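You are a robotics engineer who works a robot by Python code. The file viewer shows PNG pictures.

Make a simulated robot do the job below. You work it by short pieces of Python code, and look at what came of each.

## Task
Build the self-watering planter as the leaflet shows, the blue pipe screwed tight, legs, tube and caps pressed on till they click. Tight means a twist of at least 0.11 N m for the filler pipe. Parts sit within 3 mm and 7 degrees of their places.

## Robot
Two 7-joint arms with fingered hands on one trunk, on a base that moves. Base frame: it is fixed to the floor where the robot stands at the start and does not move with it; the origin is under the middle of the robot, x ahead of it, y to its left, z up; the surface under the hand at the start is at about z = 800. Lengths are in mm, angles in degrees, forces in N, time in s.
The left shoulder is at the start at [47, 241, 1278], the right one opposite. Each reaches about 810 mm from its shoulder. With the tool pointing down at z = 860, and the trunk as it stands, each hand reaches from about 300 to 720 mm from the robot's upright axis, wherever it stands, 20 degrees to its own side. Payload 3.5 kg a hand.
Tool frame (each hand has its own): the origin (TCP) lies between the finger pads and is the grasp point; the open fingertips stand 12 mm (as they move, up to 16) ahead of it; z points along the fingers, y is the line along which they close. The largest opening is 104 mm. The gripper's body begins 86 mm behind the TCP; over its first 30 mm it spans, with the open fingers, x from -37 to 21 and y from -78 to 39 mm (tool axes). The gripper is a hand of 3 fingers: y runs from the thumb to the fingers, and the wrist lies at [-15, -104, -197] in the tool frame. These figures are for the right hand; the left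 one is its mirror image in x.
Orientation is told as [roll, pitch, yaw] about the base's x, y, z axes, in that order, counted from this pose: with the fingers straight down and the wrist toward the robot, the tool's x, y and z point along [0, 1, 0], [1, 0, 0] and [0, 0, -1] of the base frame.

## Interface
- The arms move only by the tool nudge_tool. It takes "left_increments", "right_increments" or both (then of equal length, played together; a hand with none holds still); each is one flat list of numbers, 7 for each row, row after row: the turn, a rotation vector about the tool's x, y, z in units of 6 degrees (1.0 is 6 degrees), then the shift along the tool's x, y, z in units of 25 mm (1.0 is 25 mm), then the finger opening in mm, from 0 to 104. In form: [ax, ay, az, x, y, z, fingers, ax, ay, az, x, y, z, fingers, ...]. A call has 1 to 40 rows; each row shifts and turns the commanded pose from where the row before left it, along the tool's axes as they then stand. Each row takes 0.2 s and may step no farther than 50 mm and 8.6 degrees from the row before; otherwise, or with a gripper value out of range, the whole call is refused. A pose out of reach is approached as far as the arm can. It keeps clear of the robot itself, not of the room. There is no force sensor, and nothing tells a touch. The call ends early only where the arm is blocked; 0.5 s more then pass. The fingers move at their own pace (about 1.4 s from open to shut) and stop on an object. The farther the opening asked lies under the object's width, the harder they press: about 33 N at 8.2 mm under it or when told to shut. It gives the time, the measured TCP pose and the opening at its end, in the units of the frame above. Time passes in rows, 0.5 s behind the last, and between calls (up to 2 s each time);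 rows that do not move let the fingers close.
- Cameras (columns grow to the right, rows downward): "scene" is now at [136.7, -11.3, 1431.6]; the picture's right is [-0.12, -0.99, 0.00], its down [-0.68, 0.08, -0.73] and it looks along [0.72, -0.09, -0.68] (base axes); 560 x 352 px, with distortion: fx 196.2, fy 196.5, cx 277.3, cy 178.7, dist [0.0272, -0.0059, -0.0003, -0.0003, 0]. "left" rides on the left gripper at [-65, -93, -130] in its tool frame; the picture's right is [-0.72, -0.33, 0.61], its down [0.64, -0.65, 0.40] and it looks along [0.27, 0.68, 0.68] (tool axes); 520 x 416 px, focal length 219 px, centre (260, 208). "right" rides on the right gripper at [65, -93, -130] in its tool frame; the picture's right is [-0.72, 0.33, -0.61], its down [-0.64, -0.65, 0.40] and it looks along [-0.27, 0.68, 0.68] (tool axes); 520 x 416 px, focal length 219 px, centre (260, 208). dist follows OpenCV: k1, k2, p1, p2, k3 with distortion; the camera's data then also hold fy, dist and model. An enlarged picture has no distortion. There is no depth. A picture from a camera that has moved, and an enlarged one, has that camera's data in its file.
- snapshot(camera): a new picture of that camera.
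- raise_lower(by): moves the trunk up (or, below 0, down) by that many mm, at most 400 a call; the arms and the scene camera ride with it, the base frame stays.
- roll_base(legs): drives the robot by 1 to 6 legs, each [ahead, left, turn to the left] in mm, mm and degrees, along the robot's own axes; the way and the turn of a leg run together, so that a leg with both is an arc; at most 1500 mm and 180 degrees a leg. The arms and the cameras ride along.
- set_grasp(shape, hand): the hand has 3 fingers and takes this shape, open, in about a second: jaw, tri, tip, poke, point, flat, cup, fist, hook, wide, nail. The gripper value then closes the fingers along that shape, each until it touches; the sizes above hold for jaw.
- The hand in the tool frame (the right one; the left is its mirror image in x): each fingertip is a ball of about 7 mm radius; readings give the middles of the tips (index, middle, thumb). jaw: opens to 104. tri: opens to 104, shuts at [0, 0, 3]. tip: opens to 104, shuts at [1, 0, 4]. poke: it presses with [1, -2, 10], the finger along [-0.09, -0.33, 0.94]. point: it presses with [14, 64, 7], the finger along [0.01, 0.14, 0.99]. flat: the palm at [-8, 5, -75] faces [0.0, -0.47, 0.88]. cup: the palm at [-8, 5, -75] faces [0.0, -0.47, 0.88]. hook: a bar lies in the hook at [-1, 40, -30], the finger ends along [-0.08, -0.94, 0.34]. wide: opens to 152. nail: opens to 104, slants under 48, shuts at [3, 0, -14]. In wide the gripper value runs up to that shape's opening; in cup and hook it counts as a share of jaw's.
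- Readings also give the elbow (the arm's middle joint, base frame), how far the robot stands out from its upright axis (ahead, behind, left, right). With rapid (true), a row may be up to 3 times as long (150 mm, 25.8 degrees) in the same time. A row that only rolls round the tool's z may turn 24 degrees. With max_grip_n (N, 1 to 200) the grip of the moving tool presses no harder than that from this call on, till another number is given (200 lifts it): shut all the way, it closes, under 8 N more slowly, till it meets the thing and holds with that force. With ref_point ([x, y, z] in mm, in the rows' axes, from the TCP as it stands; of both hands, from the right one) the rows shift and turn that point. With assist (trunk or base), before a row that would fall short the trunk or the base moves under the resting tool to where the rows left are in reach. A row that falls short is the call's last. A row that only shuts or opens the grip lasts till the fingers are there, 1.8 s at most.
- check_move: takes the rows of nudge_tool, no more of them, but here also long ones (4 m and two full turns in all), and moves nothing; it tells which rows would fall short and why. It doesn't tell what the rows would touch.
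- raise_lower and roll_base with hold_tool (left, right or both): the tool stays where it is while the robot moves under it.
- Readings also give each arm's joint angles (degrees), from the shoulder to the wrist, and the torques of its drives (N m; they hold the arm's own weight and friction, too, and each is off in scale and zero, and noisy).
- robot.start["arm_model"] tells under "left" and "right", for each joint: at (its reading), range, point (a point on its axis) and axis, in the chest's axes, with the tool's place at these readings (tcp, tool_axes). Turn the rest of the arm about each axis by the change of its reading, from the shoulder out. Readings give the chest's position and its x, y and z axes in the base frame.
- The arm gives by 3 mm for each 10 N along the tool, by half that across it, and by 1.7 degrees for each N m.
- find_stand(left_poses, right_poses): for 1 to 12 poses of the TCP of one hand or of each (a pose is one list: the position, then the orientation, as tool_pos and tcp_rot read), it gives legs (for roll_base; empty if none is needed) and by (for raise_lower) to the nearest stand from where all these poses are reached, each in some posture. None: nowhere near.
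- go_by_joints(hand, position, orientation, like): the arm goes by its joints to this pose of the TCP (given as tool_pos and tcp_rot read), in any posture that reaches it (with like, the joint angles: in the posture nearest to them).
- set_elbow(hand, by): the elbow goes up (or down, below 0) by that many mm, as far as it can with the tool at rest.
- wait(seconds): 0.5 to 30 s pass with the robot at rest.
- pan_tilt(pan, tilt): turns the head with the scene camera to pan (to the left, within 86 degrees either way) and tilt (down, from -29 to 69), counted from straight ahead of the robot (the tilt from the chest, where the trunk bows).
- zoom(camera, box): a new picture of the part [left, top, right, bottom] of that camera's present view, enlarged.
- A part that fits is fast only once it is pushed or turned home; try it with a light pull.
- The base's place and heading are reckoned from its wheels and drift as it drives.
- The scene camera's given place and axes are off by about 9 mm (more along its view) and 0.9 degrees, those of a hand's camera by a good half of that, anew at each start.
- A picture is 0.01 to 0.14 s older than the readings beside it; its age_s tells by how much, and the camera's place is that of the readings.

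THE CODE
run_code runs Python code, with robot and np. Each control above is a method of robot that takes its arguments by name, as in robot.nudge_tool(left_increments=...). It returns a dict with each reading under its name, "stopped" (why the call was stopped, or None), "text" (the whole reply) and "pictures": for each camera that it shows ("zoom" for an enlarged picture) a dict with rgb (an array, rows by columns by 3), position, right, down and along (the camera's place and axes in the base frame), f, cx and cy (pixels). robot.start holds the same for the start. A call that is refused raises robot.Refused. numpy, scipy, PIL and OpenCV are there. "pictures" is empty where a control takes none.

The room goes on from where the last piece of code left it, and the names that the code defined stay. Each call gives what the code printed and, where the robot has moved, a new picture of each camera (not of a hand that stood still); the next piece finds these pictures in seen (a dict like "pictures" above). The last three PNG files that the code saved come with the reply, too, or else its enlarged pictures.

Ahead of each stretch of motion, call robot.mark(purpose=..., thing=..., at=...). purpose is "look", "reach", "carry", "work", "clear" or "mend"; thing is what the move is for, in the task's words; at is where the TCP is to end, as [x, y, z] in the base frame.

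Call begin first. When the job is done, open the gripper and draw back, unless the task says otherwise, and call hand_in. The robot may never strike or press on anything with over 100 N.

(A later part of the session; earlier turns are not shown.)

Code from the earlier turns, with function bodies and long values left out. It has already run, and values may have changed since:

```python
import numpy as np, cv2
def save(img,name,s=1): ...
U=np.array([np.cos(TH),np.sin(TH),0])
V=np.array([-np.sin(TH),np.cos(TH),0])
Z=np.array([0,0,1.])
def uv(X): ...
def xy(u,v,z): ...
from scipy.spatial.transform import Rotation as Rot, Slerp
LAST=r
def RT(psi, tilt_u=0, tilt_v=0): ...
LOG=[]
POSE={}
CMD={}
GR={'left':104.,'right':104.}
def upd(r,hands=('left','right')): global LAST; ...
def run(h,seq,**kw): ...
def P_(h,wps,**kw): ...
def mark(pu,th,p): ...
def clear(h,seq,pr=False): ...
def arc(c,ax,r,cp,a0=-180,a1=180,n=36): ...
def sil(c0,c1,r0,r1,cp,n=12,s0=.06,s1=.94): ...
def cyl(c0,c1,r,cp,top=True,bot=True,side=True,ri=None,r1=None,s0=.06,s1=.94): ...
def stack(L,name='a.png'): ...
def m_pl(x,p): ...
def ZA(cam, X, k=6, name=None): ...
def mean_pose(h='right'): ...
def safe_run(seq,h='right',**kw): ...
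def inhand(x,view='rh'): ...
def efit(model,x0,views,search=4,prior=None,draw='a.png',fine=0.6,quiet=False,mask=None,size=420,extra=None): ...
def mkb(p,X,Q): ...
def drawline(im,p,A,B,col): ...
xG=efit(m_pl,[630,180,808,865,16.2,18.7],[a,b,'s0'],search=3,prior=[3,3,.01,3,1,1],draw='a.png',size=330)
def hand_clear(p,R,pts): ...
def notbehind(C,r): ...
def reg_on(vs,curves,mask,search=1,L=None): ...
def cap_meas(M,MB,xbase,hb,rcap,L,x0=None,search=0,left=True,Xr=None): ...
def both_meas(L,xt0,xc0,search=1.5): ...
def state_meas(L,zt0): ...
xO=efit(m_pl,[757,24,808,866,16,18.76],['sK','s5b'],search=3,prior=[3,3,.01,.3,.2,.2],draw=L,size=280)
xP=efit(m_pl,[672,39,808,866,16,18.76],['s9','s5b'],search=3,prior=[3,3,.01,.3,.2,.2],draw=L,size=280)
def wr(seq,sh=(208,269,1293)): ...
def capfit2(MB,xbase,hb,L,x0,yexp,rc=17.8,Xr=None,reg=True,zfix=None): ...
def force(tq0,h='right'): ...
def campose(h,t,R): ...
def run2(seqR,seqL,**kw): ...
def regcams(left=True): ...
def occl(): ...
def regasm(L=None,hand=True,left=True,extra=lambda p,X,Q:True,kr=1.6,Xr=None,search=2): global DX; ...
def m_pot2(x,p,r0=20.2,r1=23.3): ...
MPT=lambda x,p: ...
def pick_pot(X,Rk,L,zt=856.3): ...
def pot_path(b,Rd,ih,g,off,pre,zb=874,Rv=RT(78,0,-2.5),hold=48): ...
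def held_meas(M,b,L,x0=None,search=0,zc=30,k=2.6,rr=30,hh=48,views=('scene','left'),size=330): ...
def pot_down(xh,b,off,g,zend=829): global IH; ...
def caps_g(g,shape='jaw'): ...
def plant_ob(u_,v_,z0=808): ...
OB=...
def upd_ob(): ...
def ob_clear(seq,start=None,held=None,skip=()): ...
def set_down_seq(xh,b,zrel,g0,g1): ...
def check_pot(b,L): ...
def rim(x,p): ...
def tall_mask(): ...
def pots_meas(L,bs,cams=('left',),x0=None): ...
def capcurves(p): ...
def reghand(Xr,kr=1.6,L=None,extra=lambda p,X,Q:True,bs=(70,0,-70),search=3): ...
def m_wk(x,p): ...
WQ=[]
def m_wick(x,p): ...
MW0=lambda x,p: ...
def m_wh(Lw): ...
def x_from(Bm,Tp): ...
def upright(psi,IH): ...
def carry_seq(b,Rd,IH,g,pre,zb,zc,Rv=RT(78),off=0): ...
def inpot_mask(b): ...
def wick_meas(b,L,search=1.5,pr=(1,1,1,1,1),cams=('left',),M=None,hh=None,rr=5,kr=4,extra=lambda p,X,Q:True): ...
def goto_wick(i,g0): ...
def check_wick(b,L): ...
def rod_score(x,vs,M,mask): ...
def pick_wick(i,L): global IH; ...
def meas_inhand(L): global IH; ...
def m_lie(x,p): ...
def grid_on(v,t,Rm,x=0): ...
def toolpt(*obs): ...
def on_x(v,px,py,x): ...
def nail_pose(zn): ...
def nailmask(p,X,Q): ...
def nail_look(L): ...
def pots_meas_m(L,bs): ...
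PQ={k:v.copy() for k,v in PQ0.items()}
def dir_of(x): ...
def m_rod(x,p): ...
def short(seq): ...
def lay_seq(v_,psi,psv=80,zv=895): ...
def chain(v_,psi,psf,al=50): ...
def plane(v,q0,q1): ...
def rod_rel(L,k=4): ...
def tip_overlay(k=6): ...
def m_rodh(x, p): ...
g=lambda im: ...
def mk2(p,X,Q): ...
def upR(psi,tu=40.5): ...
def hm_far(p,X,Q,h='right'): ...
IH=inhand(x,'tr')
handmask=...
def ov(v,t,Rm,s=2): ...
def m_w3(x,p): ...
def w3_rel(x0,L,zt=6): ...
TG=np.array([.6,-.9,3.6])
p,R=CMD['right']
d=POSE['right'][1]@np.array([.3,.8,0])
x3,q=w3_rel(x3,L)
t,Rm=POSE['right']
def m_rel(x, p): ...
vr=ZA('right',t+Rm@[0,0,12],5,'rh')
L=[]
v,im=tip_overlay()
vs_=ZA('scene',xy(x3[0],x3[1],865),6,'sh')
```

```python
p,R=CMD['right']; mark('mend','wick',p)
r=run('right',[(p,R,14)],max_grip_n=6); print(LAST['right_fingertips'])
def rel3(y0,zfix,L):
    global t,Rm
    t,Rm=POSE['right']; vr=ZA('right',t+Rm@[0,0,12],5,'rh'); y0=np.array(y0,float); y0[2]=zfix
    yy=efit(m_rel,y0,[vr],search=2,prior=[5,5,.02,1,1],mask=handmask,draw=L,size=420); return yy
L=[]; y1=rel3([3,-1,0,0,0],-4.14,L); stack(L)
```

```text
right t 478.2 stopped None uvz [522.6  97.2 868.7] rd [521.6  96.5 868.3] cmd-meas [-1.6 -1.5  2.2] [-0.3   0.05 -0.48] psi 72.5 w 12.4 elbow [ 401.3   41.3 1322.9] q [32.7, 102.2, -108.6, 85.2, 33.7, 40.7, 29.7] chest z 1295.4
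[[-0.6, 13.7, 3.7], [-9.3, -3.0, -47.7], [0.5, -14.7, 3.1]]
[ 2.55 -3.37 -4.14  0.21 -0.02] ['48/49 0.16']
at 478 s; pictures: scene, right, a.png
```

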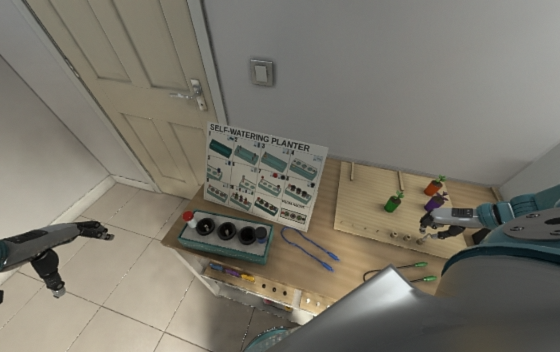

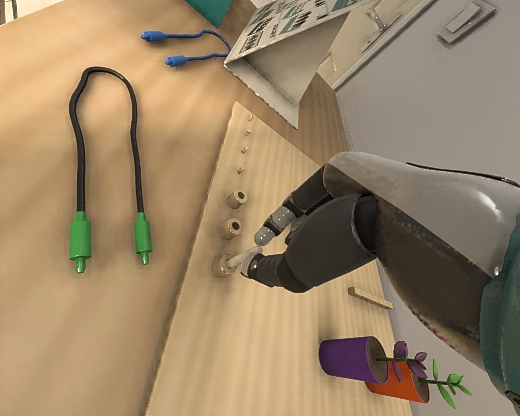

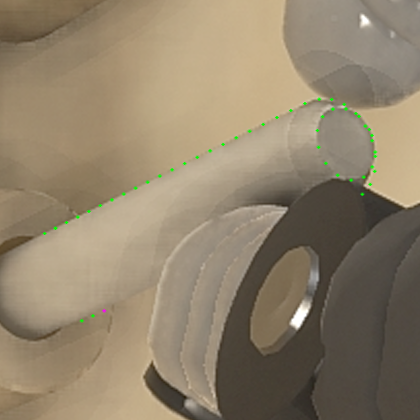

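```python
p,R=CMD['right']; z0=(POSE['right'][0][2]+LAST['right_tool_pos'][2])/2; d=R@np.array([2.0,-2.3,0])
r=run('right',[(p+d*.6,R,14),(p+d,R,14)]); z1=(POSE['right'][0][2]+LAST['right_tool_pos'][2])/2; print(z1-z0)
L=[]; y1=rel3([.6,-1,0,0,0],-4.14+(z1-z0),L); y2=rel3([.6,-1,0,0,0],-4.14,L); save(np.concatenate(L,1),'a.png')
```

```text
right t 479.0 stopped None uvz [518.3  94.7 868.5] rd [519.3  94.1 868.9] cmd-meas [ 0.2 -0.6  2.5] [-0.29  0.07 -0.42] psi 72.4 w 12.1 elbow [ 400.8   40.2 1320.1] q [32.7, 102.4, -109.4, 85.3, 34.4, 41.0, 28.8] chest z 1295.4
0.1621718561821126
[ 0.31  0.19 -3.98  0.23  0.17] ['48/48 0.16']
[ 0.39  0.05 -4.14  0.23  0.16] ['47/48 0.16']
at 479 s; pictures: scene, right, a.png
```

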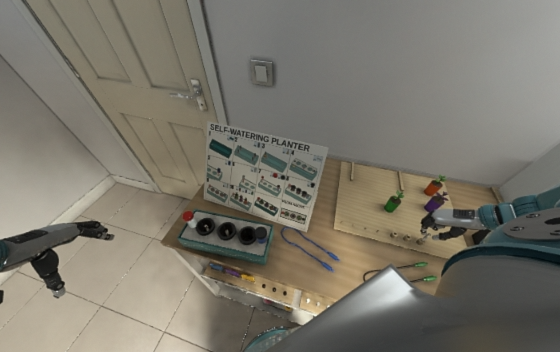

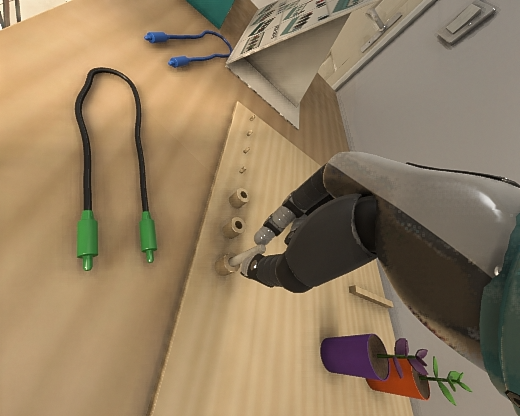

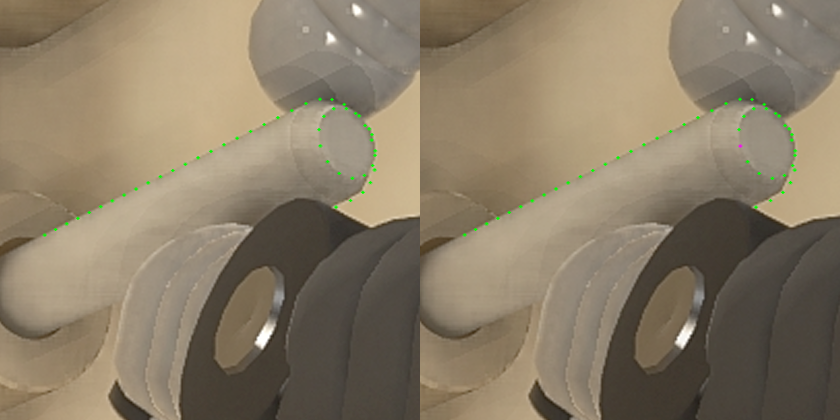

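```python
p,R=CMD['right']
r=run('right',[(p,R,0)],max_grip_n=2.5); f=np.array(LAST['right_fingertips']); print(f)
t,Rm=POSE['right']; vr=ZA('right',t+Rm@[0,0,12],5,'rh'); L=[]
yy=efit(m_rel,[.5,(f[0,1]+f[2,1])/2,-4,0,0],[vr],search=2,prior=[5,.05,5,5,5],mask=handmask,draw=L,size=420); stack(L)
```

```text
right t 480.1 stopped None uvz [518.3  94.6 868.7] rd [519.3  94.1 869. ] cmd-meas [ 0.1 -0.5  2.3] [-0.28  0.07 -0.42] psi 72.4 w 2.8 elbow [ 400.8   40.2 1320.1] q [32.7, 102.4, -109.3, 85.3, 34.4, 41.0, 28.9] chest z 1295.4
[[  0.5   7.9   3.7]
 [ -8.4  -4.4 -50.9]
 [  0.1 -11.3   3.2]]
[-0.63 -1.7  -1.92  0.57 -3.73] ['21/26 0.18']
at 480 s; pictures: scene, right, a.png
```

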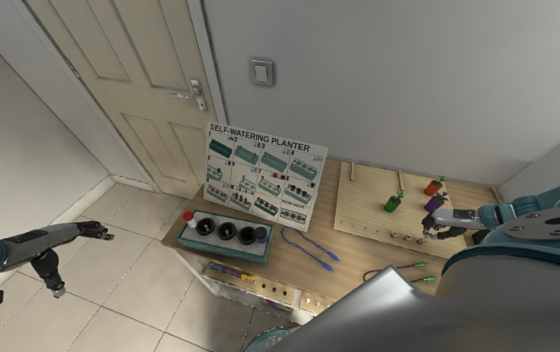

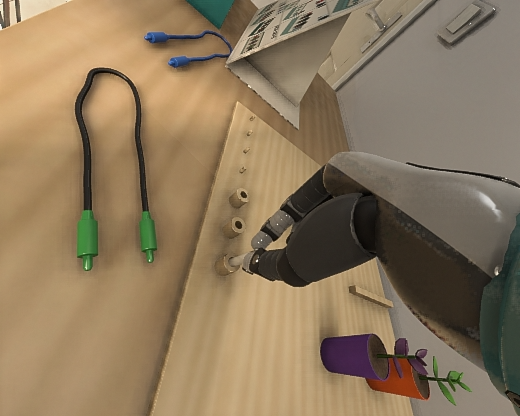

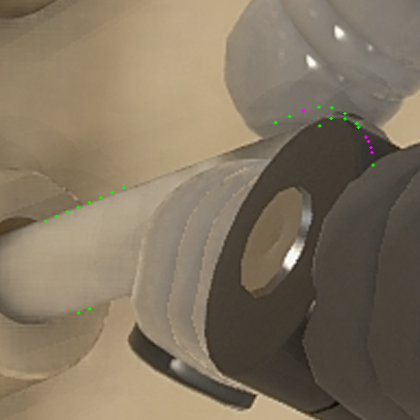

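```python
p,R=CMD['right']; mark('carry','wick',p+36*Z); r=run('right',P_('right',[(p+36*Z,R,0)],step=10,start=.4)); print(LAST['right_fingertips']); del OB['wick3'][0]
L=[]; meas_inhand(L); stack(L)
```

```text
right t 481.8 stopped None uvz [519.6  93.9 902.3] rd [520.3  95.4 903. ] cmd-meas [-1.1  0.2  4.7] [-0.15  0.04 -0.43] psi 72.4 w 0.1 elbow [ 390.7   32.9 1349.4] q [30.5, 108.6, -104.4, 90.3, 29.8, 40.6, 33.2] chest z 1295.4
[[1.9, 3.8, 3.5], [-9.8, -3.8, -48.6], [0.0, -8.1, 2.9]]
[518.73  96.67 846.11  -0.72  -3.27] ['21/42 0.24', '25/51 0.24']
pinch point by fit [ 1.21 -1.61  2.23] by tips [ 0.95 -1.85  3.2 ]
(array([ 1.34635739,  1.35015265, 58.43207801]), array([-0.00525366, -0.05541652, -0.9984495 ]))
at 482 s; pictures: scene, right, a.png
```

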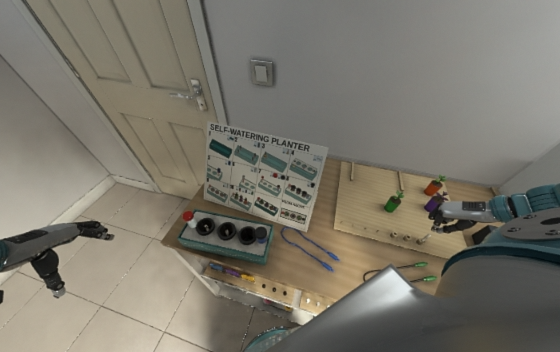

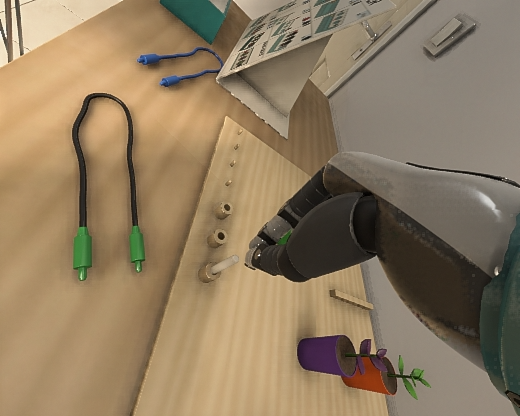

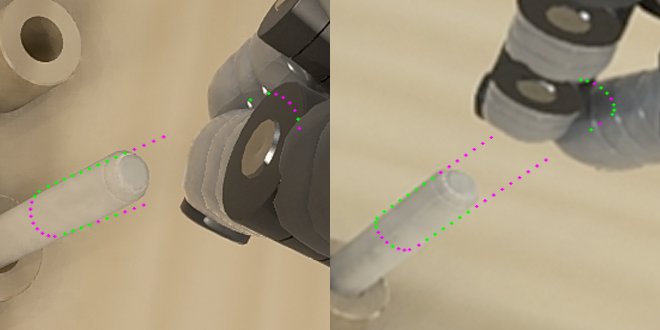

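```python
OB['wick3'].insert(0,(WQ[2][0],WQ[2][1],808,870,4))
RL=[x for x in LOG if x['h']=='right']
def z3(l): return (l['cam'][0][2]+l['rd'][0][2]+l['fk'][0][2])/3
for l in RL[-7:]: print(round(l['t'],1),uv(l['cam'][0]),uv(l['rd'][0]),uv(l['fk'][0]),round(z3(l),2))
zc3=np.mean([z3(l) for l in RL if 476.5<l['t']<478.5])
p,R=CMD['right']; G=p-36*Z+R@np.array([-.2,1.2,0])
mark('mend','wick',G); r=run('right',P_('right',[(G+16*Z,R,15),(G,R,15)],step=12,start=.4,blend=5),max_grip_n=6)
print(LAST['right_fingertips'])
l=[x for x in LOG if x['h']=='right'][-1]; zf=-4.14+z3(l)-zc3
L=[]; y1=rel3([.6,-1,0,0,0],zf,L); stack(L)
```

```text
474.2 [519.4  96.9 883.9] [519.9  97.9 885.3] [520.3  97.9 886.6] 885.25
475.6 [520.6  94.9 867.6] [521.7  95.4 868. ] [522.8  96.6 869. ] 868.2
476.9 [522.5  97.1 868.8] [521.6  96.4 868.3] [522.9  98.7 869.7] 868.93
478.2 [522.6  97.2 868.7] [521.6  96.5 868.3] [522.9  98.7 869.7] 868.9
479.0 [518.3  94.7 868.5] [519.3  94.1 868.9] [519.7  94.5 869.6] 868.99
480.1 [518.3  94.6 868.7] [519.3  94.1 869. ] [520.2  95.2 869.8] 869.17
481.8 [519.6  93.9 902.3] [520.3  95.4 903. ] [521.   95.7 904.7] 903.33
right t 483.6 stopped None uvz [519.1  95.3 868.6] rd [521.3  97.2 868.3] cmd-meas [-0.1 -0.1  2.4] [-0.26  0.03 -0.4 ] psi 72.4 w 13.0 elbow [ 404.3   39.3 1321.6] q [32.1, 102.3, -108.7, 85.4, 34.5, 40.9, 28.9] chest z 1295.4
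[[0.0, 13.9, 4.1], [-9.0, -4.2, -46.4], [-0.1, -15.1, 3.1]]
[ 1.51 -2.15 -4.28  0.34 -0.03] ['49/49 0.19']
at 484 s; pictures: scene, right, a.png
```

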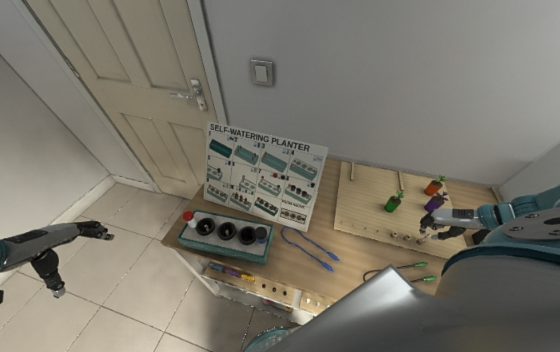

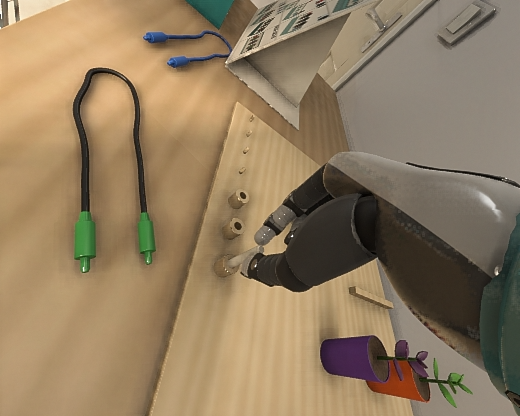

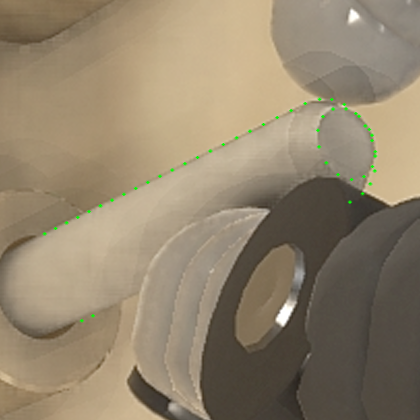

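```python
p,R=CMD['right']; d=R@np.array([1.1,-.6,0])
r=run('right',[(p+d,R,15)])
l=[x for x in LOG if x['h']=='right'][-1]; zf=-4.14+z3(l)-zc3
L=[]; y1=rel3([.6,-1,0,0,0],zf,L); stack(L)
```

```text
right t 485.5 stopped None uvz [516.8  95.1 868. ] rd [518.2  95.4 868.7] cmd-meas [ 0.9 -0.2  3. ] [-0.23  0.06 -0.47] psi 72.5 w 13.0 elbow [ 401.2   38.5 1321.2] q [32.2, 102.4, -108.9, 85.7, 34.8, 40.9, 28.4] chest z 1295.4
[-0.02 -0.79 -4.29  0.45  0.27] ['47/48 0.15']
at 486 s; pictures: scene, a.png
```

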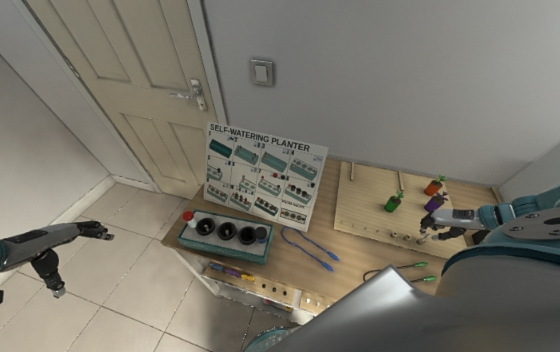

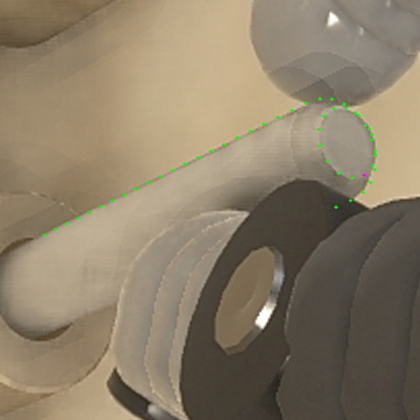

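```python
p,R=CMD['right']
r=run('right',[(p,R,0)],max_grip_n=4.5); f=np.array(LAST['right_fingertips']); print(f)
t,Rm=POSE['right']; vr=ZA('right',t+Rm@[0,0,12],5,'rh'); L=[]
vs_=ZA('scene',xy(x3[0],x3[1],862),6,'sh')
xs3=efit(m_w3,[519.7,95.6,869.5,519.7,95.6],[vs_],search=2,prior=[3,3,.05,.5,.5],mask=handmask,draw=L,size=420)
yy=efit(m_rel,[.5,(f[0,1]+f[2,1])/2,-4.2,0,0],[vr],search=2,prior=[5,.3,.1,5,5],mask=handmask,draw=L,size=420); save(np.concatenate(L,1),'a.png')
```

```text
right t 486.6 stopped None uvz [516.9  95.  868.1] rd [518.2  95.4 868.8] cmd-meas [ 0.9 -0.1  2.9] [-0.22  0.06 -0.46] psi 72.5 w 2.9 elbow [ 401.2   38.5 1321.2] q [32.2, 102.4, -108.9, 85.6, 34.8, 40.9, 28.5] chest z 1295.4
[[  1.4  10.    4.5]
 [ -9.1  -4.1 -50.5]
 [ -0.3  -8.3   2.8]]
[520.75  96.16 869.5  519.71  95.68] ['33/36 0.17']
[-1.47  0.79 -4.19  0.53 -0.76] ['22/26 0.19']
at 487 s; pictures: scene, right, a.png
```

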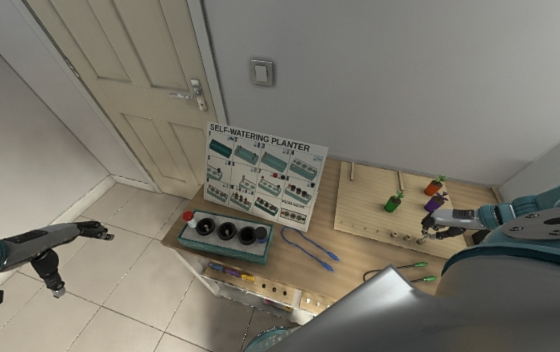

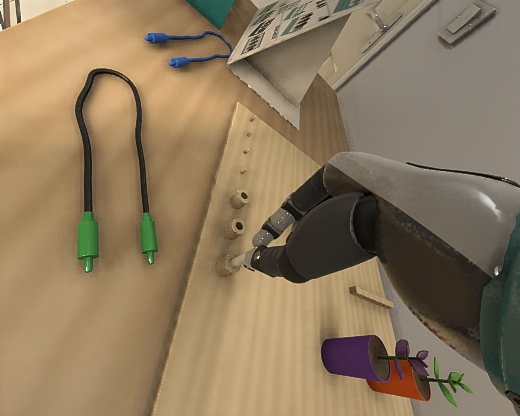

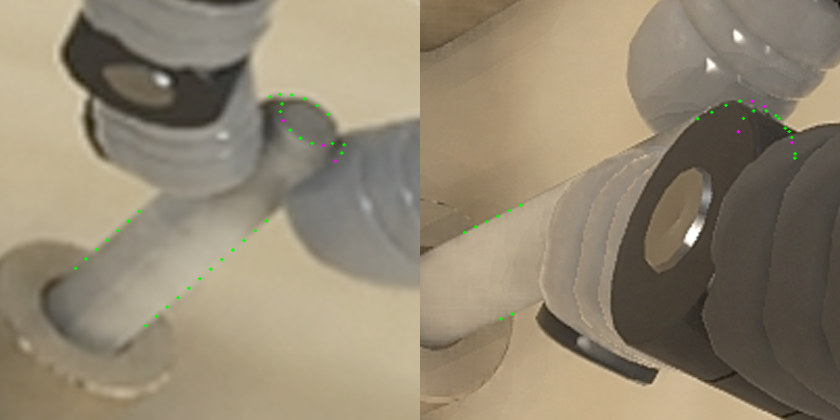

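```python
p,R=CMD['right']; mark('carry','wick',p+12*Z); r=run('right',P_('right',[(p+13*Z,R,0)],step=5,start=.5)); f=np.array(LAST['right_fingertips']); print(f)
t,Rm=POSE['right']; vr=ZA('right',t+Rm@[0,0,12],5,'rh'); vs_=ZA('scene',xy(x3[0],x3[1],870),6,'sh')
save(g(vr['rgb']),'b.png',1.4); save(ov(vs_,t,Rm,3)[250:850,450:1150],'c.png')
```

```text
right t 487.9 stopped None uvz [517.   96.4 881.3] rd [518.7  96.2 881.9] cmd-meas [ 0.8 -1.4  2.7] [-0.26  0.14 -0.5 ] psi 72.5 w 2.5 elbow [ 398.3   38.7 1335.4] q [31.5, 104.8, -107.1, 87.7, 32.9, 40.5, 30.0] chest z 1295.4
[[  1.4  10.    4.5]
 [ -8.7  -3.8 -54.1]
 [  0.   -9.3   2.9]]
at 488 s; pictures: scene, right, b.png, c.png
```

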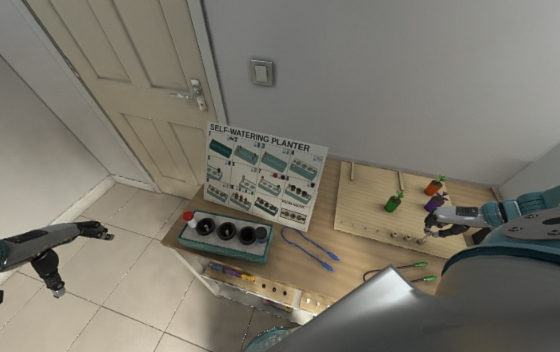

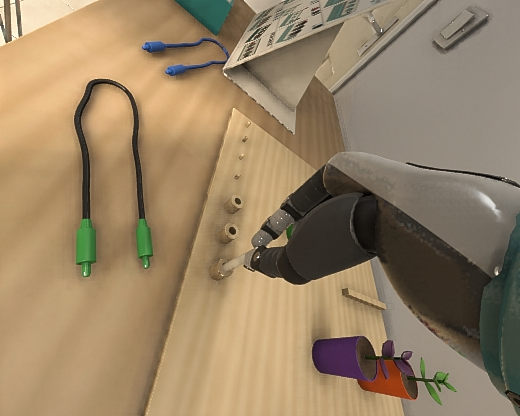

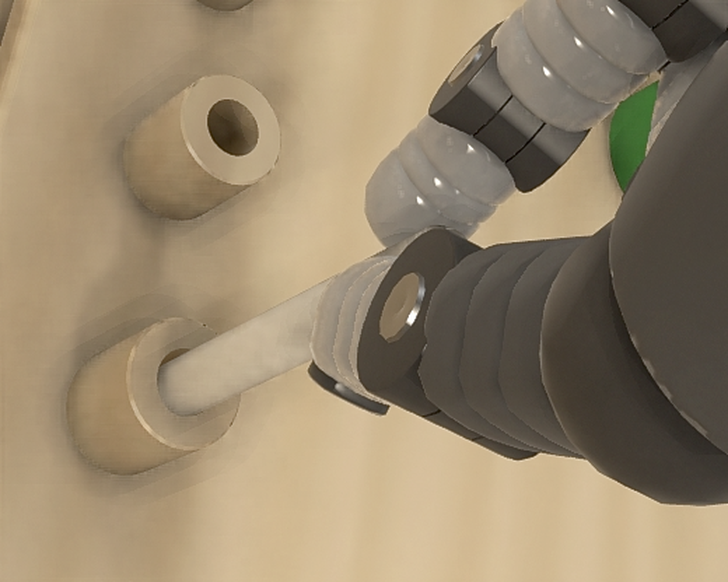

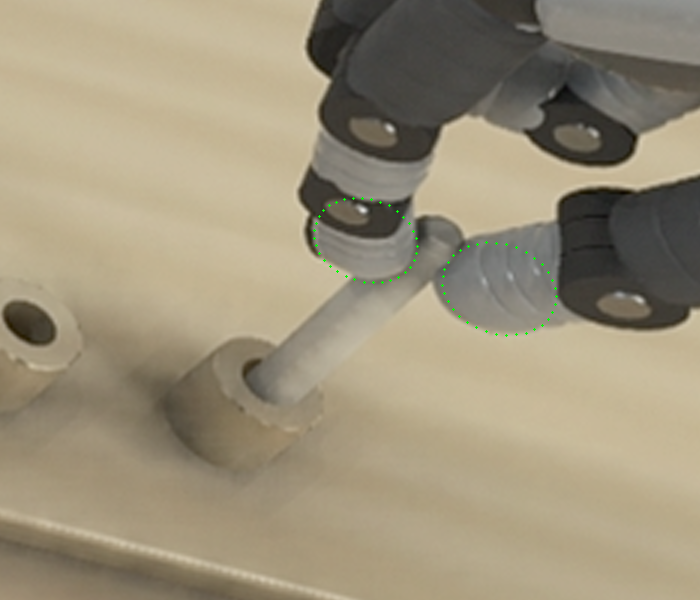

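```python
p,R=CMD['right']; mark('carry','wick',p+24*Z); r=run('right',P_('right',[(p+24*Z,R,0)],step=10,start=.4)); print(LAST['right_fingertips']); del OB['wick3'][0]
L=[]; meas_inhand(L); stack(L)
```

```text
right t 489.4 stopped None uvz [517.8  95.7 905.9] rd [518.6  96.2 904.7] cmd-meas [-0.  -0.7  2.1] [-0.2   0.1  -0.56] psi 72.6 w 2.5 elbow [ 385.2   32.3 1351.8] q [32.0, 109.5, -105.0, 91.4, 28.4, 39.9, 34.1] chest z 1293.5
[[1.4, 10.0, 4.5], [-8.7, -3.8, -54.1], [0.0, -9.3, 2.9]]
[519.    92.38 844.41   1.36   4.47] ['31/42 0.20', '50/50 0.11']
pinch point by fit [-1.76  1.5   6.02] by tips [0.7  0.65 3.7 ]
(array([-0.29388703, -3.7789954 , 61.12075877]), array([ 0.00020903,  0.08517118, -0.99636631]))
at 489 s; pictures: scene, right, a.png
```

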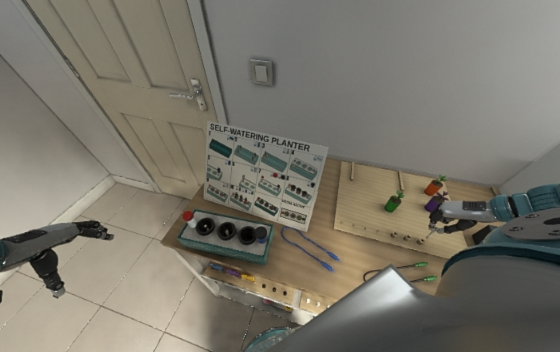

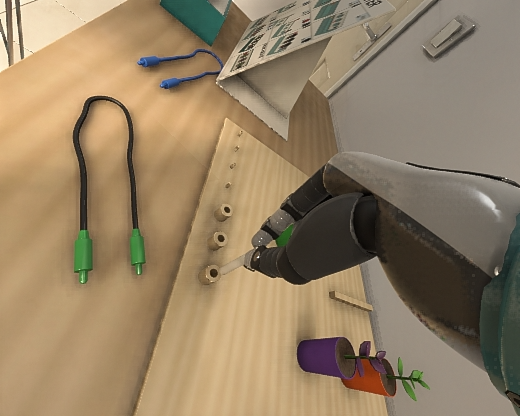

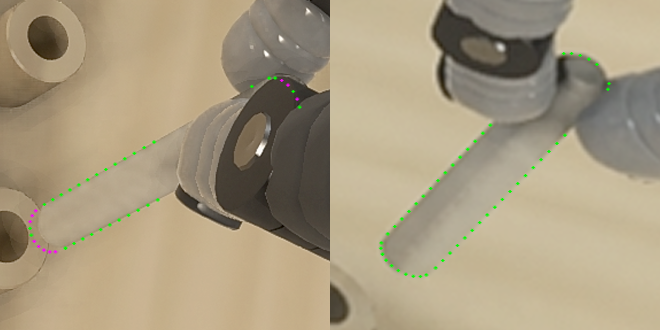

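```python
p,R=CMD['right']
for psi in (20,26,33,40):
    Rd=upright(psi,IH); pre=[(p+20*Z+20*V-5*U,R,0)]
    seq,dest=carry_seq(-70,Rd,IH,0,pre,879,990); 
    dn=[(dest-k*Z,Rd,0) for k in (15,30,45,60)]+[(dest-60*Z,Rd,14)]
    print(psi,len(seq),short(seq+dn),min(wr(seq+dn)),uv(dest)); clear('right',seq+dn); ob_clear(seq,held=[(IH[0],10,4)]); ob_clear(dn,start=(dest,Rd,0))
```

```text
20 19 OK 242 [360.  634.1 940.2]
min leaflet dist finger,thumb,knuckle,cam,wrist [ 85 100  95 251 243]
clearances {'wick1*': (42, 2), 'wick2*': (36, 1), 'wick3*': (23, 0), 'pipe': (29, 18), 'pipe*': (22, 16), 'p_mid*': (39, 18), 'p_right*': (10, 18)}
clearances {'pipe': (11, 2), 'p_mid': (26, 4), 'p_right': (-2, 4)}
26 19 OK 245 [360.  634.  940.2]
min leaflet dist finger,thumb,knuckle,cam,wrist [ 86  99  96 251 241]
clearances {'wick1*': (42, 3), 'wick2*': (36, 1), 'wick3*': (23, 0), 'pipe': (29, 18), 'pipe*': (21, 16), 'p_mid*': (39, 18), 'p_right*': (10, 18)}
clearances {'pipe': (11, 3), 'p_mid': (25, 4), 'p_right': (-2, 4)}
33 18 OK 246 [360.1 633.8 940.2]
min leaflet dist finger,thumb,knuckle,cam,wrist [ 85 100  95 250 240]
clearances {'wick1*': (42, 2), 'wick2*': (36, 1), 'wick3*': (23, 0), 'pipe': (29, 17), 'pipe*': (21, 15), 'p_mid*': (39, 17), 'p_right*': (10, 17)}
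clearances {'pipe': (8, 3), 'p_mid': (23, 4), 'p_right': (-2, 4)}
40 18 OK 249 [360.2 633.6 940.2]
min leaflet dist finger,thumb,knuckle,cam,wrist [ 86  99  97 250 238]
clearances {'wick1*': (42, 3), 'wick2*': (36, 1), 'wick3*': (23, 0), 'pipe': (28, 17), 'pipe*': (21, 15), 'p_mid*': (39, 17), 'p_right*': (10, 17)}
clearances {'pipe': (5, 4), 'p_mid': (22, 4), 'p_right': (-2, 4)}
at 489 s; pictures: scene
```

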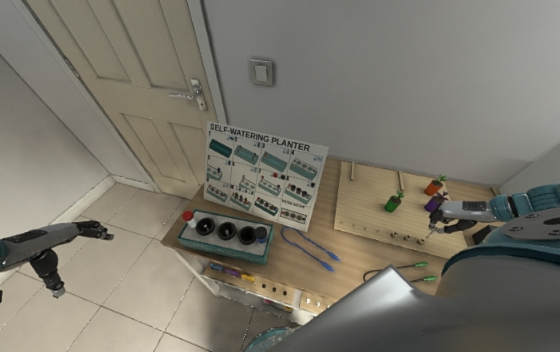

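```python
p,R=CMD['right']; Rd=upright(31,IH); Rv=RT(78)
dest=xy(PQ[-70][0],PQ[-70][1],879)-Rd@IH[0]+3*U+.7*V
w=[(p+18*Z+20*V-5*U,R,0),(xy(458,365,932),Rv,0),(xy(412,565,984),Rot.from_matrix([Rv,Rd]).mean().as_matrix(),0),(xy(*uv(dest)[:2],984),Rd,0),(dest,Rd,0)]
seq=P_('right',w,blend=[25,70,40,22],step=36,ang=6.5,start=.3)
print(len(seq),min(wr(seq))); clear('right',seq); ob_clear(seq,held=[(IH[0],10,4)])
mark('carry','wick',dest); r=safe_run(seq); print(LAST['right_fingertips'])
L=[]; x=wick_meas(-70,L,search=3,pr=(2,2,2,2,2),cams=('left',)); stack(L)
```

```text
21 256
min leaflet dist finger,thumb,knuckle,cam,wrist [ 78  92  90 242 233]
clearances {'wick1*': (40, 3), 'wick2*': (35, 1), 'wick3*': (23, 0), 'pipe': (29, 20), 'pipe*': (18, 17), 'p_mid*': (39, 20), 'p_right*': (10, 20)}
right t 494.0 stopped None uvz [357.7 634.8 939.2] rd [359.6 634.8 938.1] cmd-meas [ 2.4 -0.9  1. ] [-0.11 -0.07 -0.48] psi 31.5 w 2.6 elbow [ 403.4  324.6 1069. ] q [39.8, 24.2, -69.3, 120.7, 0.5, -104.6, 81.1] chest z 1293.5
[[0.6, 9.0, 5.0], [-8.7, -3.8, -54.1], [0.1, -8.1, 3.4]]
hand cam offset [ 0.56  0.82 -1.4 ]
[360.97 634.25 878.1    0.48   0.24] ['41/42 0.10', '41/43 0.19']
 pred [359.54 636.22 876.62   0.08  -0.11] err bottom [2.51 0.62] top [3.04 0.87] inhand [-2.72 -3.46 59.66]
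at 494 s; pictures: scene, right, a.png
```

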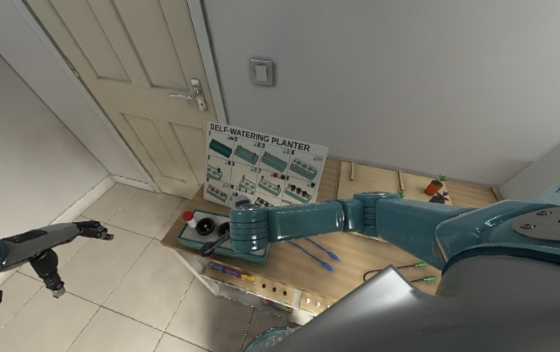

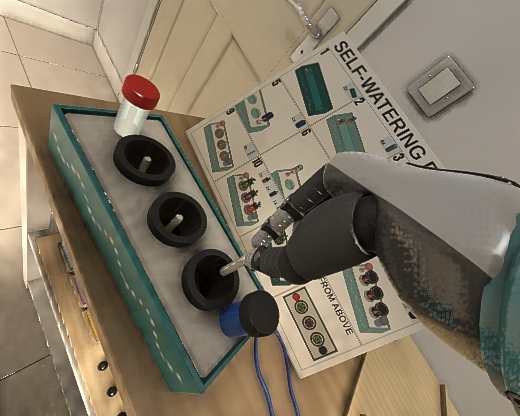

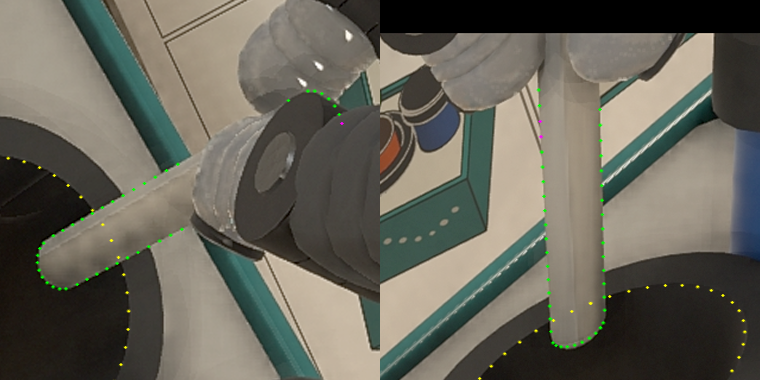

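```python
IH=inhand(x,'tr')
p,R=CMD['right']; c=-2.8*U-.1*V
seq=[(p+c-17*Z,R,0),(p+c-36*Z,R,0),(p+c-48*Z,R,0),(p+c-54.5*Z,R,0),(p+c-59*Z,R,0)]
mark('carry','wick',seq[-1][0]); r=run('right',seq,max_grip_n=2.0); print(LAST['right_fingertips'])
L=[]; x=wick_meas(-70,L,search=2.5,pr=(1.5,1.5,2,.7,.7),cams=('left',)); stack(L)
```

```text
right t 495.2 stopped None uvz [354.4 632.2 880.9] rd [354.7 633.2 879.7] cmd-meas [2.9 1.6 0.3] [-0.05 -0.01 -0.55] psi 31.5 w 3.1 elbow [ 389.9  311.8 1055.8] q [35.5, 24.6, -73.1, 112.8, -4.6, -95.2, 84.9] chest z 1295.1
[[0.8, 10.2, 3.9], [-8.3, -4.1, -51.4], [0.1, -8.1, 3.4]]
hand cam offset [ 0.1   1.52 -2.1 ]
[357.19 632.78 820.2    0.31  -0.  ] ['13/14 0.21', '15/15 0.13']
 pred [357.3  632.29 819.04   0.42   0.3 ] err bottom [-1.27 -0.85] top [-0.96 -0.83] inhand [-2.25 -3.2  58.52]
at 495 s; pictures: scene, right, a.png
```

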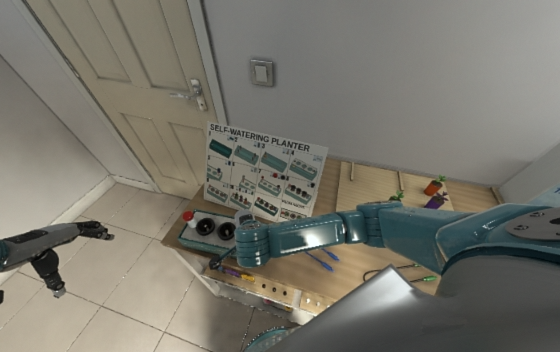

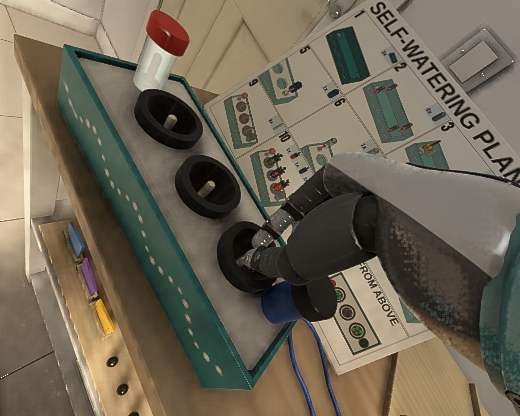

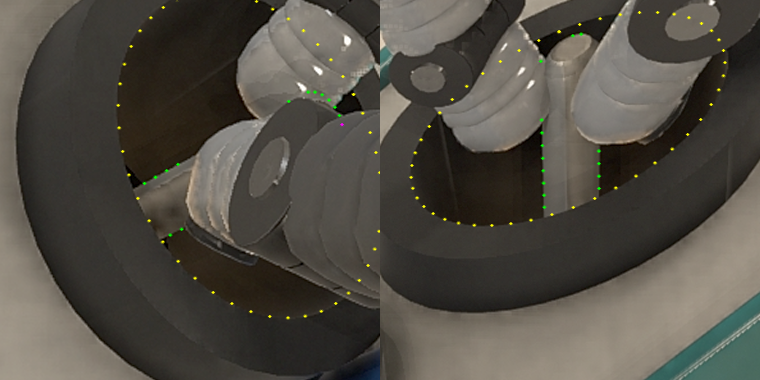

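```python
IH=inhand(x,'tr')
p,R=CMD['right']; d=.9*U+.6*V-3*Z
r=run('right',[(p+d*.6,R,0),(p+d,R,0)]); print(LAST['right_fingertips'])
L=[]; x=wick_meas(-70,L,search=2.5,pr=(1.5,1.5,2,.7,.7),cams=('left',)); stack(L)
```

```text
right t 495.9 stopped None uvz [355.4 633.1 875.9] rd [356.5 634.7 876.1] cmd-meas [2.8 1.3 2.3] [-0.11 -0.04 -0.55] psi 31.5 w 3.1 elbow [ 389.9  311.8 1055.8] q [35.3, 24.6, -73.1, 112.3, -4.7, -94.5, 85.0] chest z 1295.1
[[0.8, 10.2, 3.9], [-8.3, -4.1, -51.4], [0.1, -8.1, 3.4]]
hand cam offset [ 0.74  1.07 -0.02]
[358.86 633.25 817.09   0.32  -0.19] ['8/12 0.10', '14/15 0.15']
 pred [358.77 633.28 817.3    0.35  -0.06] err bottom [ 0.4  -0.38] top [ 0.74 -0.63] inhand [-2.32 -3.16 58.73]
at 496 s; pictures: scene, a.png
```

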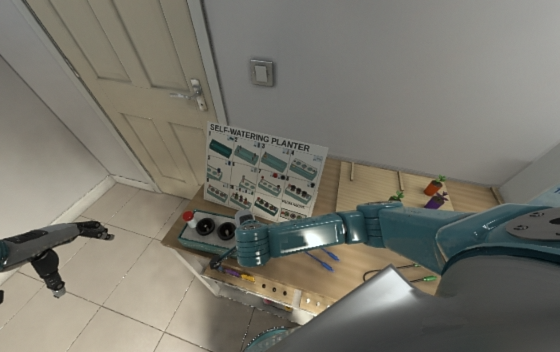

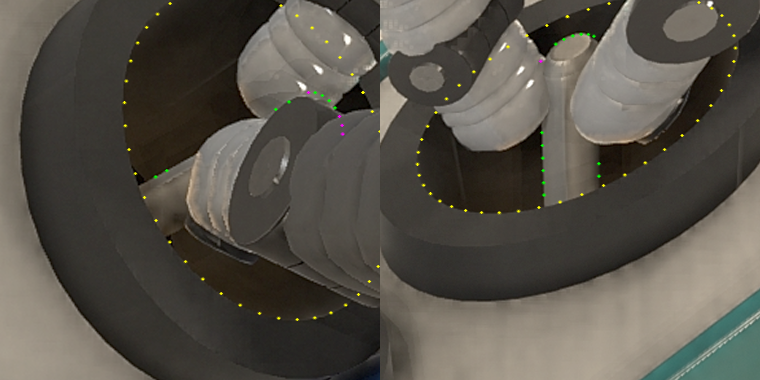

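```python
p,R=CMD['right']; mark('clear','wick',p+50*Z)
r=run('right',[(p,R,12)],max_grip_n=6); print(LAST['right_fingertips'])
vl=ZA('left',xy(*PQ[-70],865),6,'w2'); save(g(vl['rgb']),'b.png')
print(xG,xP,xO)
```

```text
right t 497.2 stopped None uvz [355.4 633.  876. ] rd [356.6 634.6 876.2] cmd-meas [2.7 1.3 2.2] [-0.12 -0.04 -0.55] psi 31.5 w 9.0 elbow [ 389.9  311.8 1055.8] q [35.3, 24.6, -73.1, 112.3, -4.7, -94.5, 85.0] chest z 1295.1
[[1.5, 12.8, 5.3], [-8.3, -3.7, -49.6], [0.2, -13.4, 3.0]]
[629.92908461 180.71675404 808.00101003 865.90881151  15.93009478  18.7594534 ] [672.97874513  38.48160294 808.00022689 865.76860307  16.12117457  18.82156945] [756.30970861  24.5174161  808.00014925 865.82010172  16.39821115  18.43059852]
at 498 s; pictures: scene, right, b.png
```

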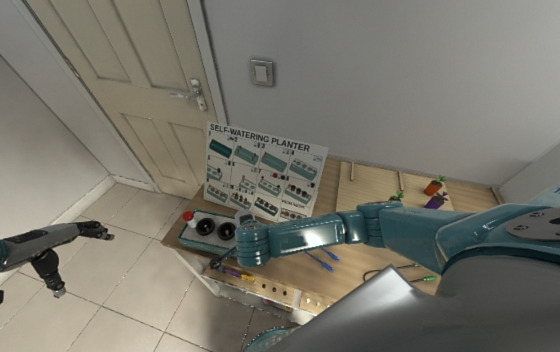

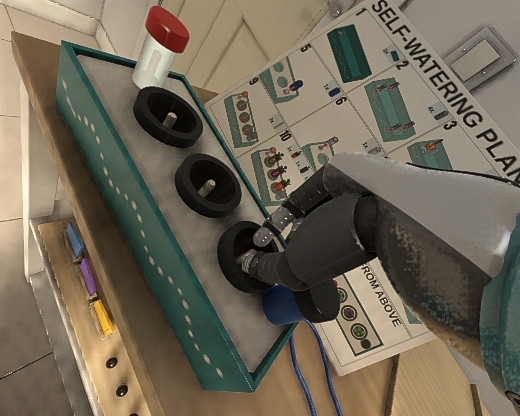

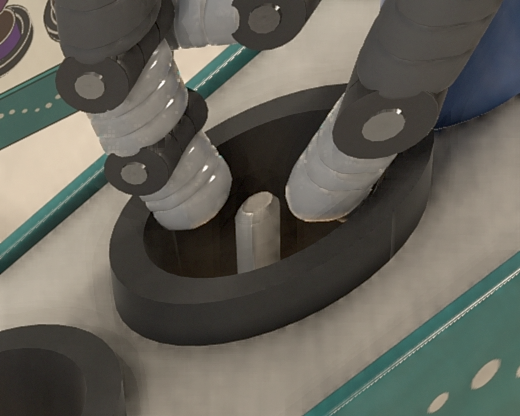

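```python
Rk=RT(70,0,-2.5); p,R=CMD['right']
dest=xy(xG[0],xG[1],940)-Rk@[-2.5,0,0]
w=[(xy(*uv(p)[:2],940),R,12),(xy(410,545,945),RT(56),30),(xy(460,365,935),RT(76),60),(dest,Rk,90)]
seq=P_('right',w,blend=[22,40,70],step=45); clear('right',seq); print(len(seq),min(wr(seq)),max(wr(seq))); ob_clear(seq)
mark('reach','green plant',xy(xG[0],xG[1],865)); r=safe_run(seq,max_grip_n=30)
r=robot.set_grasp(shape='jaw',hand='right'); GR['right']=104; upd(r,('right',)); print(LAST['right_fingertips'])
L=[]; regcams(); XW={b:check_wick(b,L) for b in (70,0,-70)}; save(np.concatenate(L,1),'a.png',.8)
```

```text
min leaflet dist finger,thumb,knuckle,cam,wrist [ 59 102  83 238 227]
17 266 470
clearances {'green': (21, 15), 'pipe': (11, 0), 'p_mid': (24, 0), 'p_right': (0, 0)}
right t 501.5 stopped None uvz [627.6 183.6 938.1] rd [627.6 184.  938.3] cmd-meas [-0.  -2.   1.9] [-0.25 -0.36 -0.55] psi 70.5 w 92.6 elbow [ 442.3   88.3 1358.7] q [-14.2, 108.2, -52.0, 82.8, 32.7, 39.8, 49.8] chest z 1295.2
[[6.4, 58.1, 3.2], [-10.5, 52.4, 5.4], [0.2, -59.4, 0.1]]
[349.04 774.57 866.21 349.14 774.87] ['38/40 0.14', '31/34 0.17']
wick 70 top off [ 0.13 -0.81] z 866.2 tilt 0.4
[353.12 702.93 866.28 353.46 703.07] ['43/44 0.10', '27/30 0.18']
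wick 0 top off [-0.77  0.1 ] z 866.3 tilt 0.5
[358.74 634.13 866.49 358.75 633.91] ['49/50 0.15', '26/30 0.14']
wick -70 top off [0.28 0.5 ] z 866.5 tilt 0.3
at 507 s; pictures: scene, right, a.png
```

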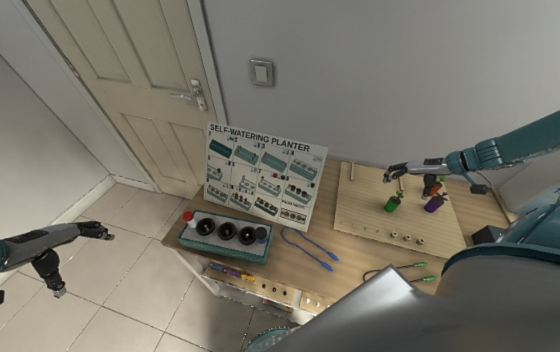

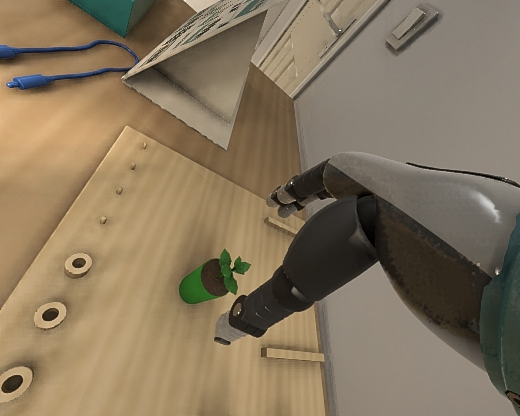

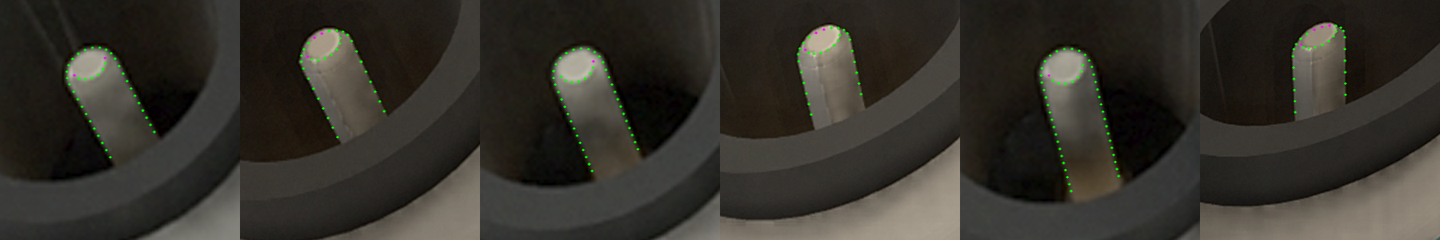

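```python
L=[]
def plant_fit(x0,L,cams=('right','scene'),kr=3.5):
    C=xy(x0[0],x0[1],845); vs=[ZA(c_,C,kr if c_=='right' else 6,c_[0]+'h') for c_ in cams]
    return efit(m_pl,x0,vs,search=3,prior=[3,3,1,1,.3,.3],mask=handmask,draw=L,size=420)
xg=plant_fit(xG,L); stack(L)
z=robot.zoom(camera='scene',box=[245,165,325,232])['pictures']['zoom']['rgb']; save(z,'b.png',1.8)
```

```text
[630.96 180.46 808.3  866.53  16.24  18.78] ['48/72 0.21', '58/72 0.16']
at 511 s; pictures: a.png, b.png
```

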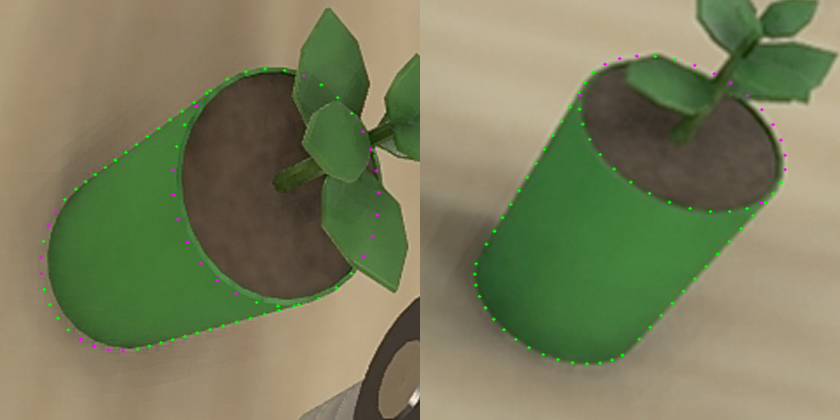

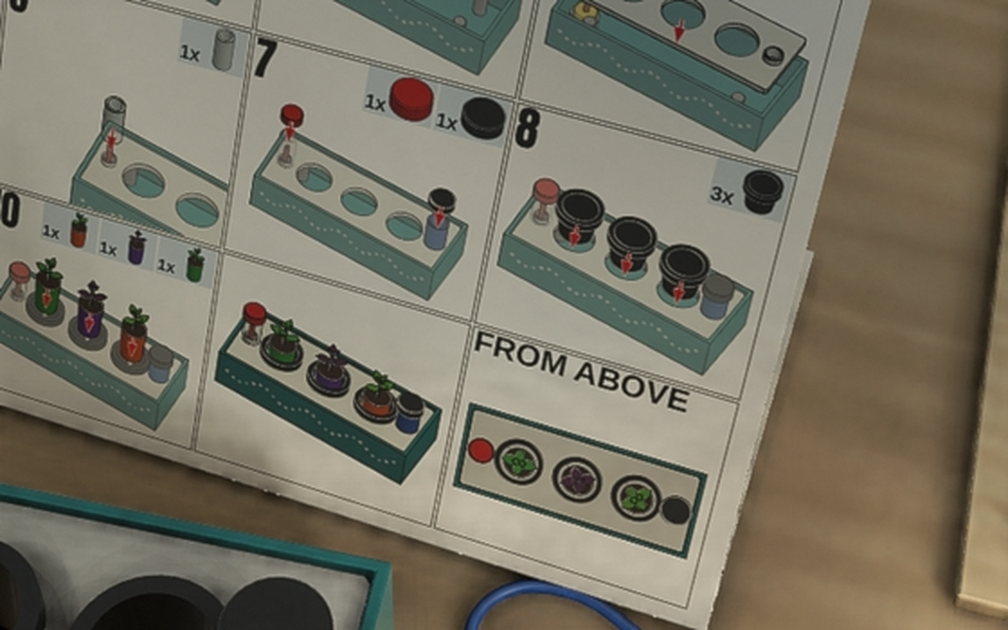

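```python
p,R=CMD['right']; off=(p-mean_pose())*[1,1,0]
G=xy(630.4,180.6,869)-Rk@[-2.3,0,0]+off*.8
mark('reach','green plant',G); r=safe_run(P_('right',[(G+30*Z,Rk,68),(G,Rk,58)],step=24,blend=5),max_grip_n=30); print(LAST['right_fingertips'])
def m_plrel(x,p):  # top centre in tool, tilt
    top=t+Rm@x[:3]; ax=Rm@np.array([np.tan(np.radians(x[3])),np.tan(np.radians(x[4])),-1]); ax/=np.linalg.norm(ax)
    return cyl(top-57.9*ax,top,16.05,p['position'],r1=18.78)
def plant_rel(L,y0=None,pr=(4,4,4,.3,.3),Xs=None):
    global t,Rm
    t,Rm=POSE['right']; a=Rm.T@Z
    if y0 is None: y0=np.r_[Rm.T@(Xs-t),np.degrees(np.arctan(a[0]/-a[2])),np.degrees(np.arctan(a[1]/-a[2]))]
    vr=ZA('right',t+Rm@[-2,0,22],2.6,'rh')
    return efit(m_plrel,y0,[vr],search=3,prior=list(pr),mask=handmask,draw=L,size=420)
L=[]; yr=plant_rel(L,Xs=xy(630.4,180.6,866)); xg=plant_fit(xG,L,kr=2.6); save(np.concatenate(L,1),'a.png')
print(Rm.T@(xy(xg[0],xg[1],xg[3])-t))
```

```text
right t 512.8 stopped None uvz [627.5 182.9 865.9] rd [628.5 183.7 867. ] cmd-meas [ 0.5 -2.6  3.1] [ 0.01 -0.37 -0.48] psi 70.5 w 50.0 elbow [ 433.2   69.8 1279.2] q [-20.4, 92.3, -37.3, 71.8, 14.1, 36.4, 58.1] chest z 1295.2
[[5.7, 30.5, 3.9], [-11.2, 33.6, 2.9], [1.3, -28.2, 2.5]]
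[-3.17 -0.32  1.22  0.32  2.33] ['36/46 0.13']
[629.86 181.   809.72 866.72  16.4   18.63] ['42/45 0.25', '63/71 0.15']
[-2.82449213 -0.9993748  -0.90575374]
at 513 s; pictures: scene, right, a.png
```

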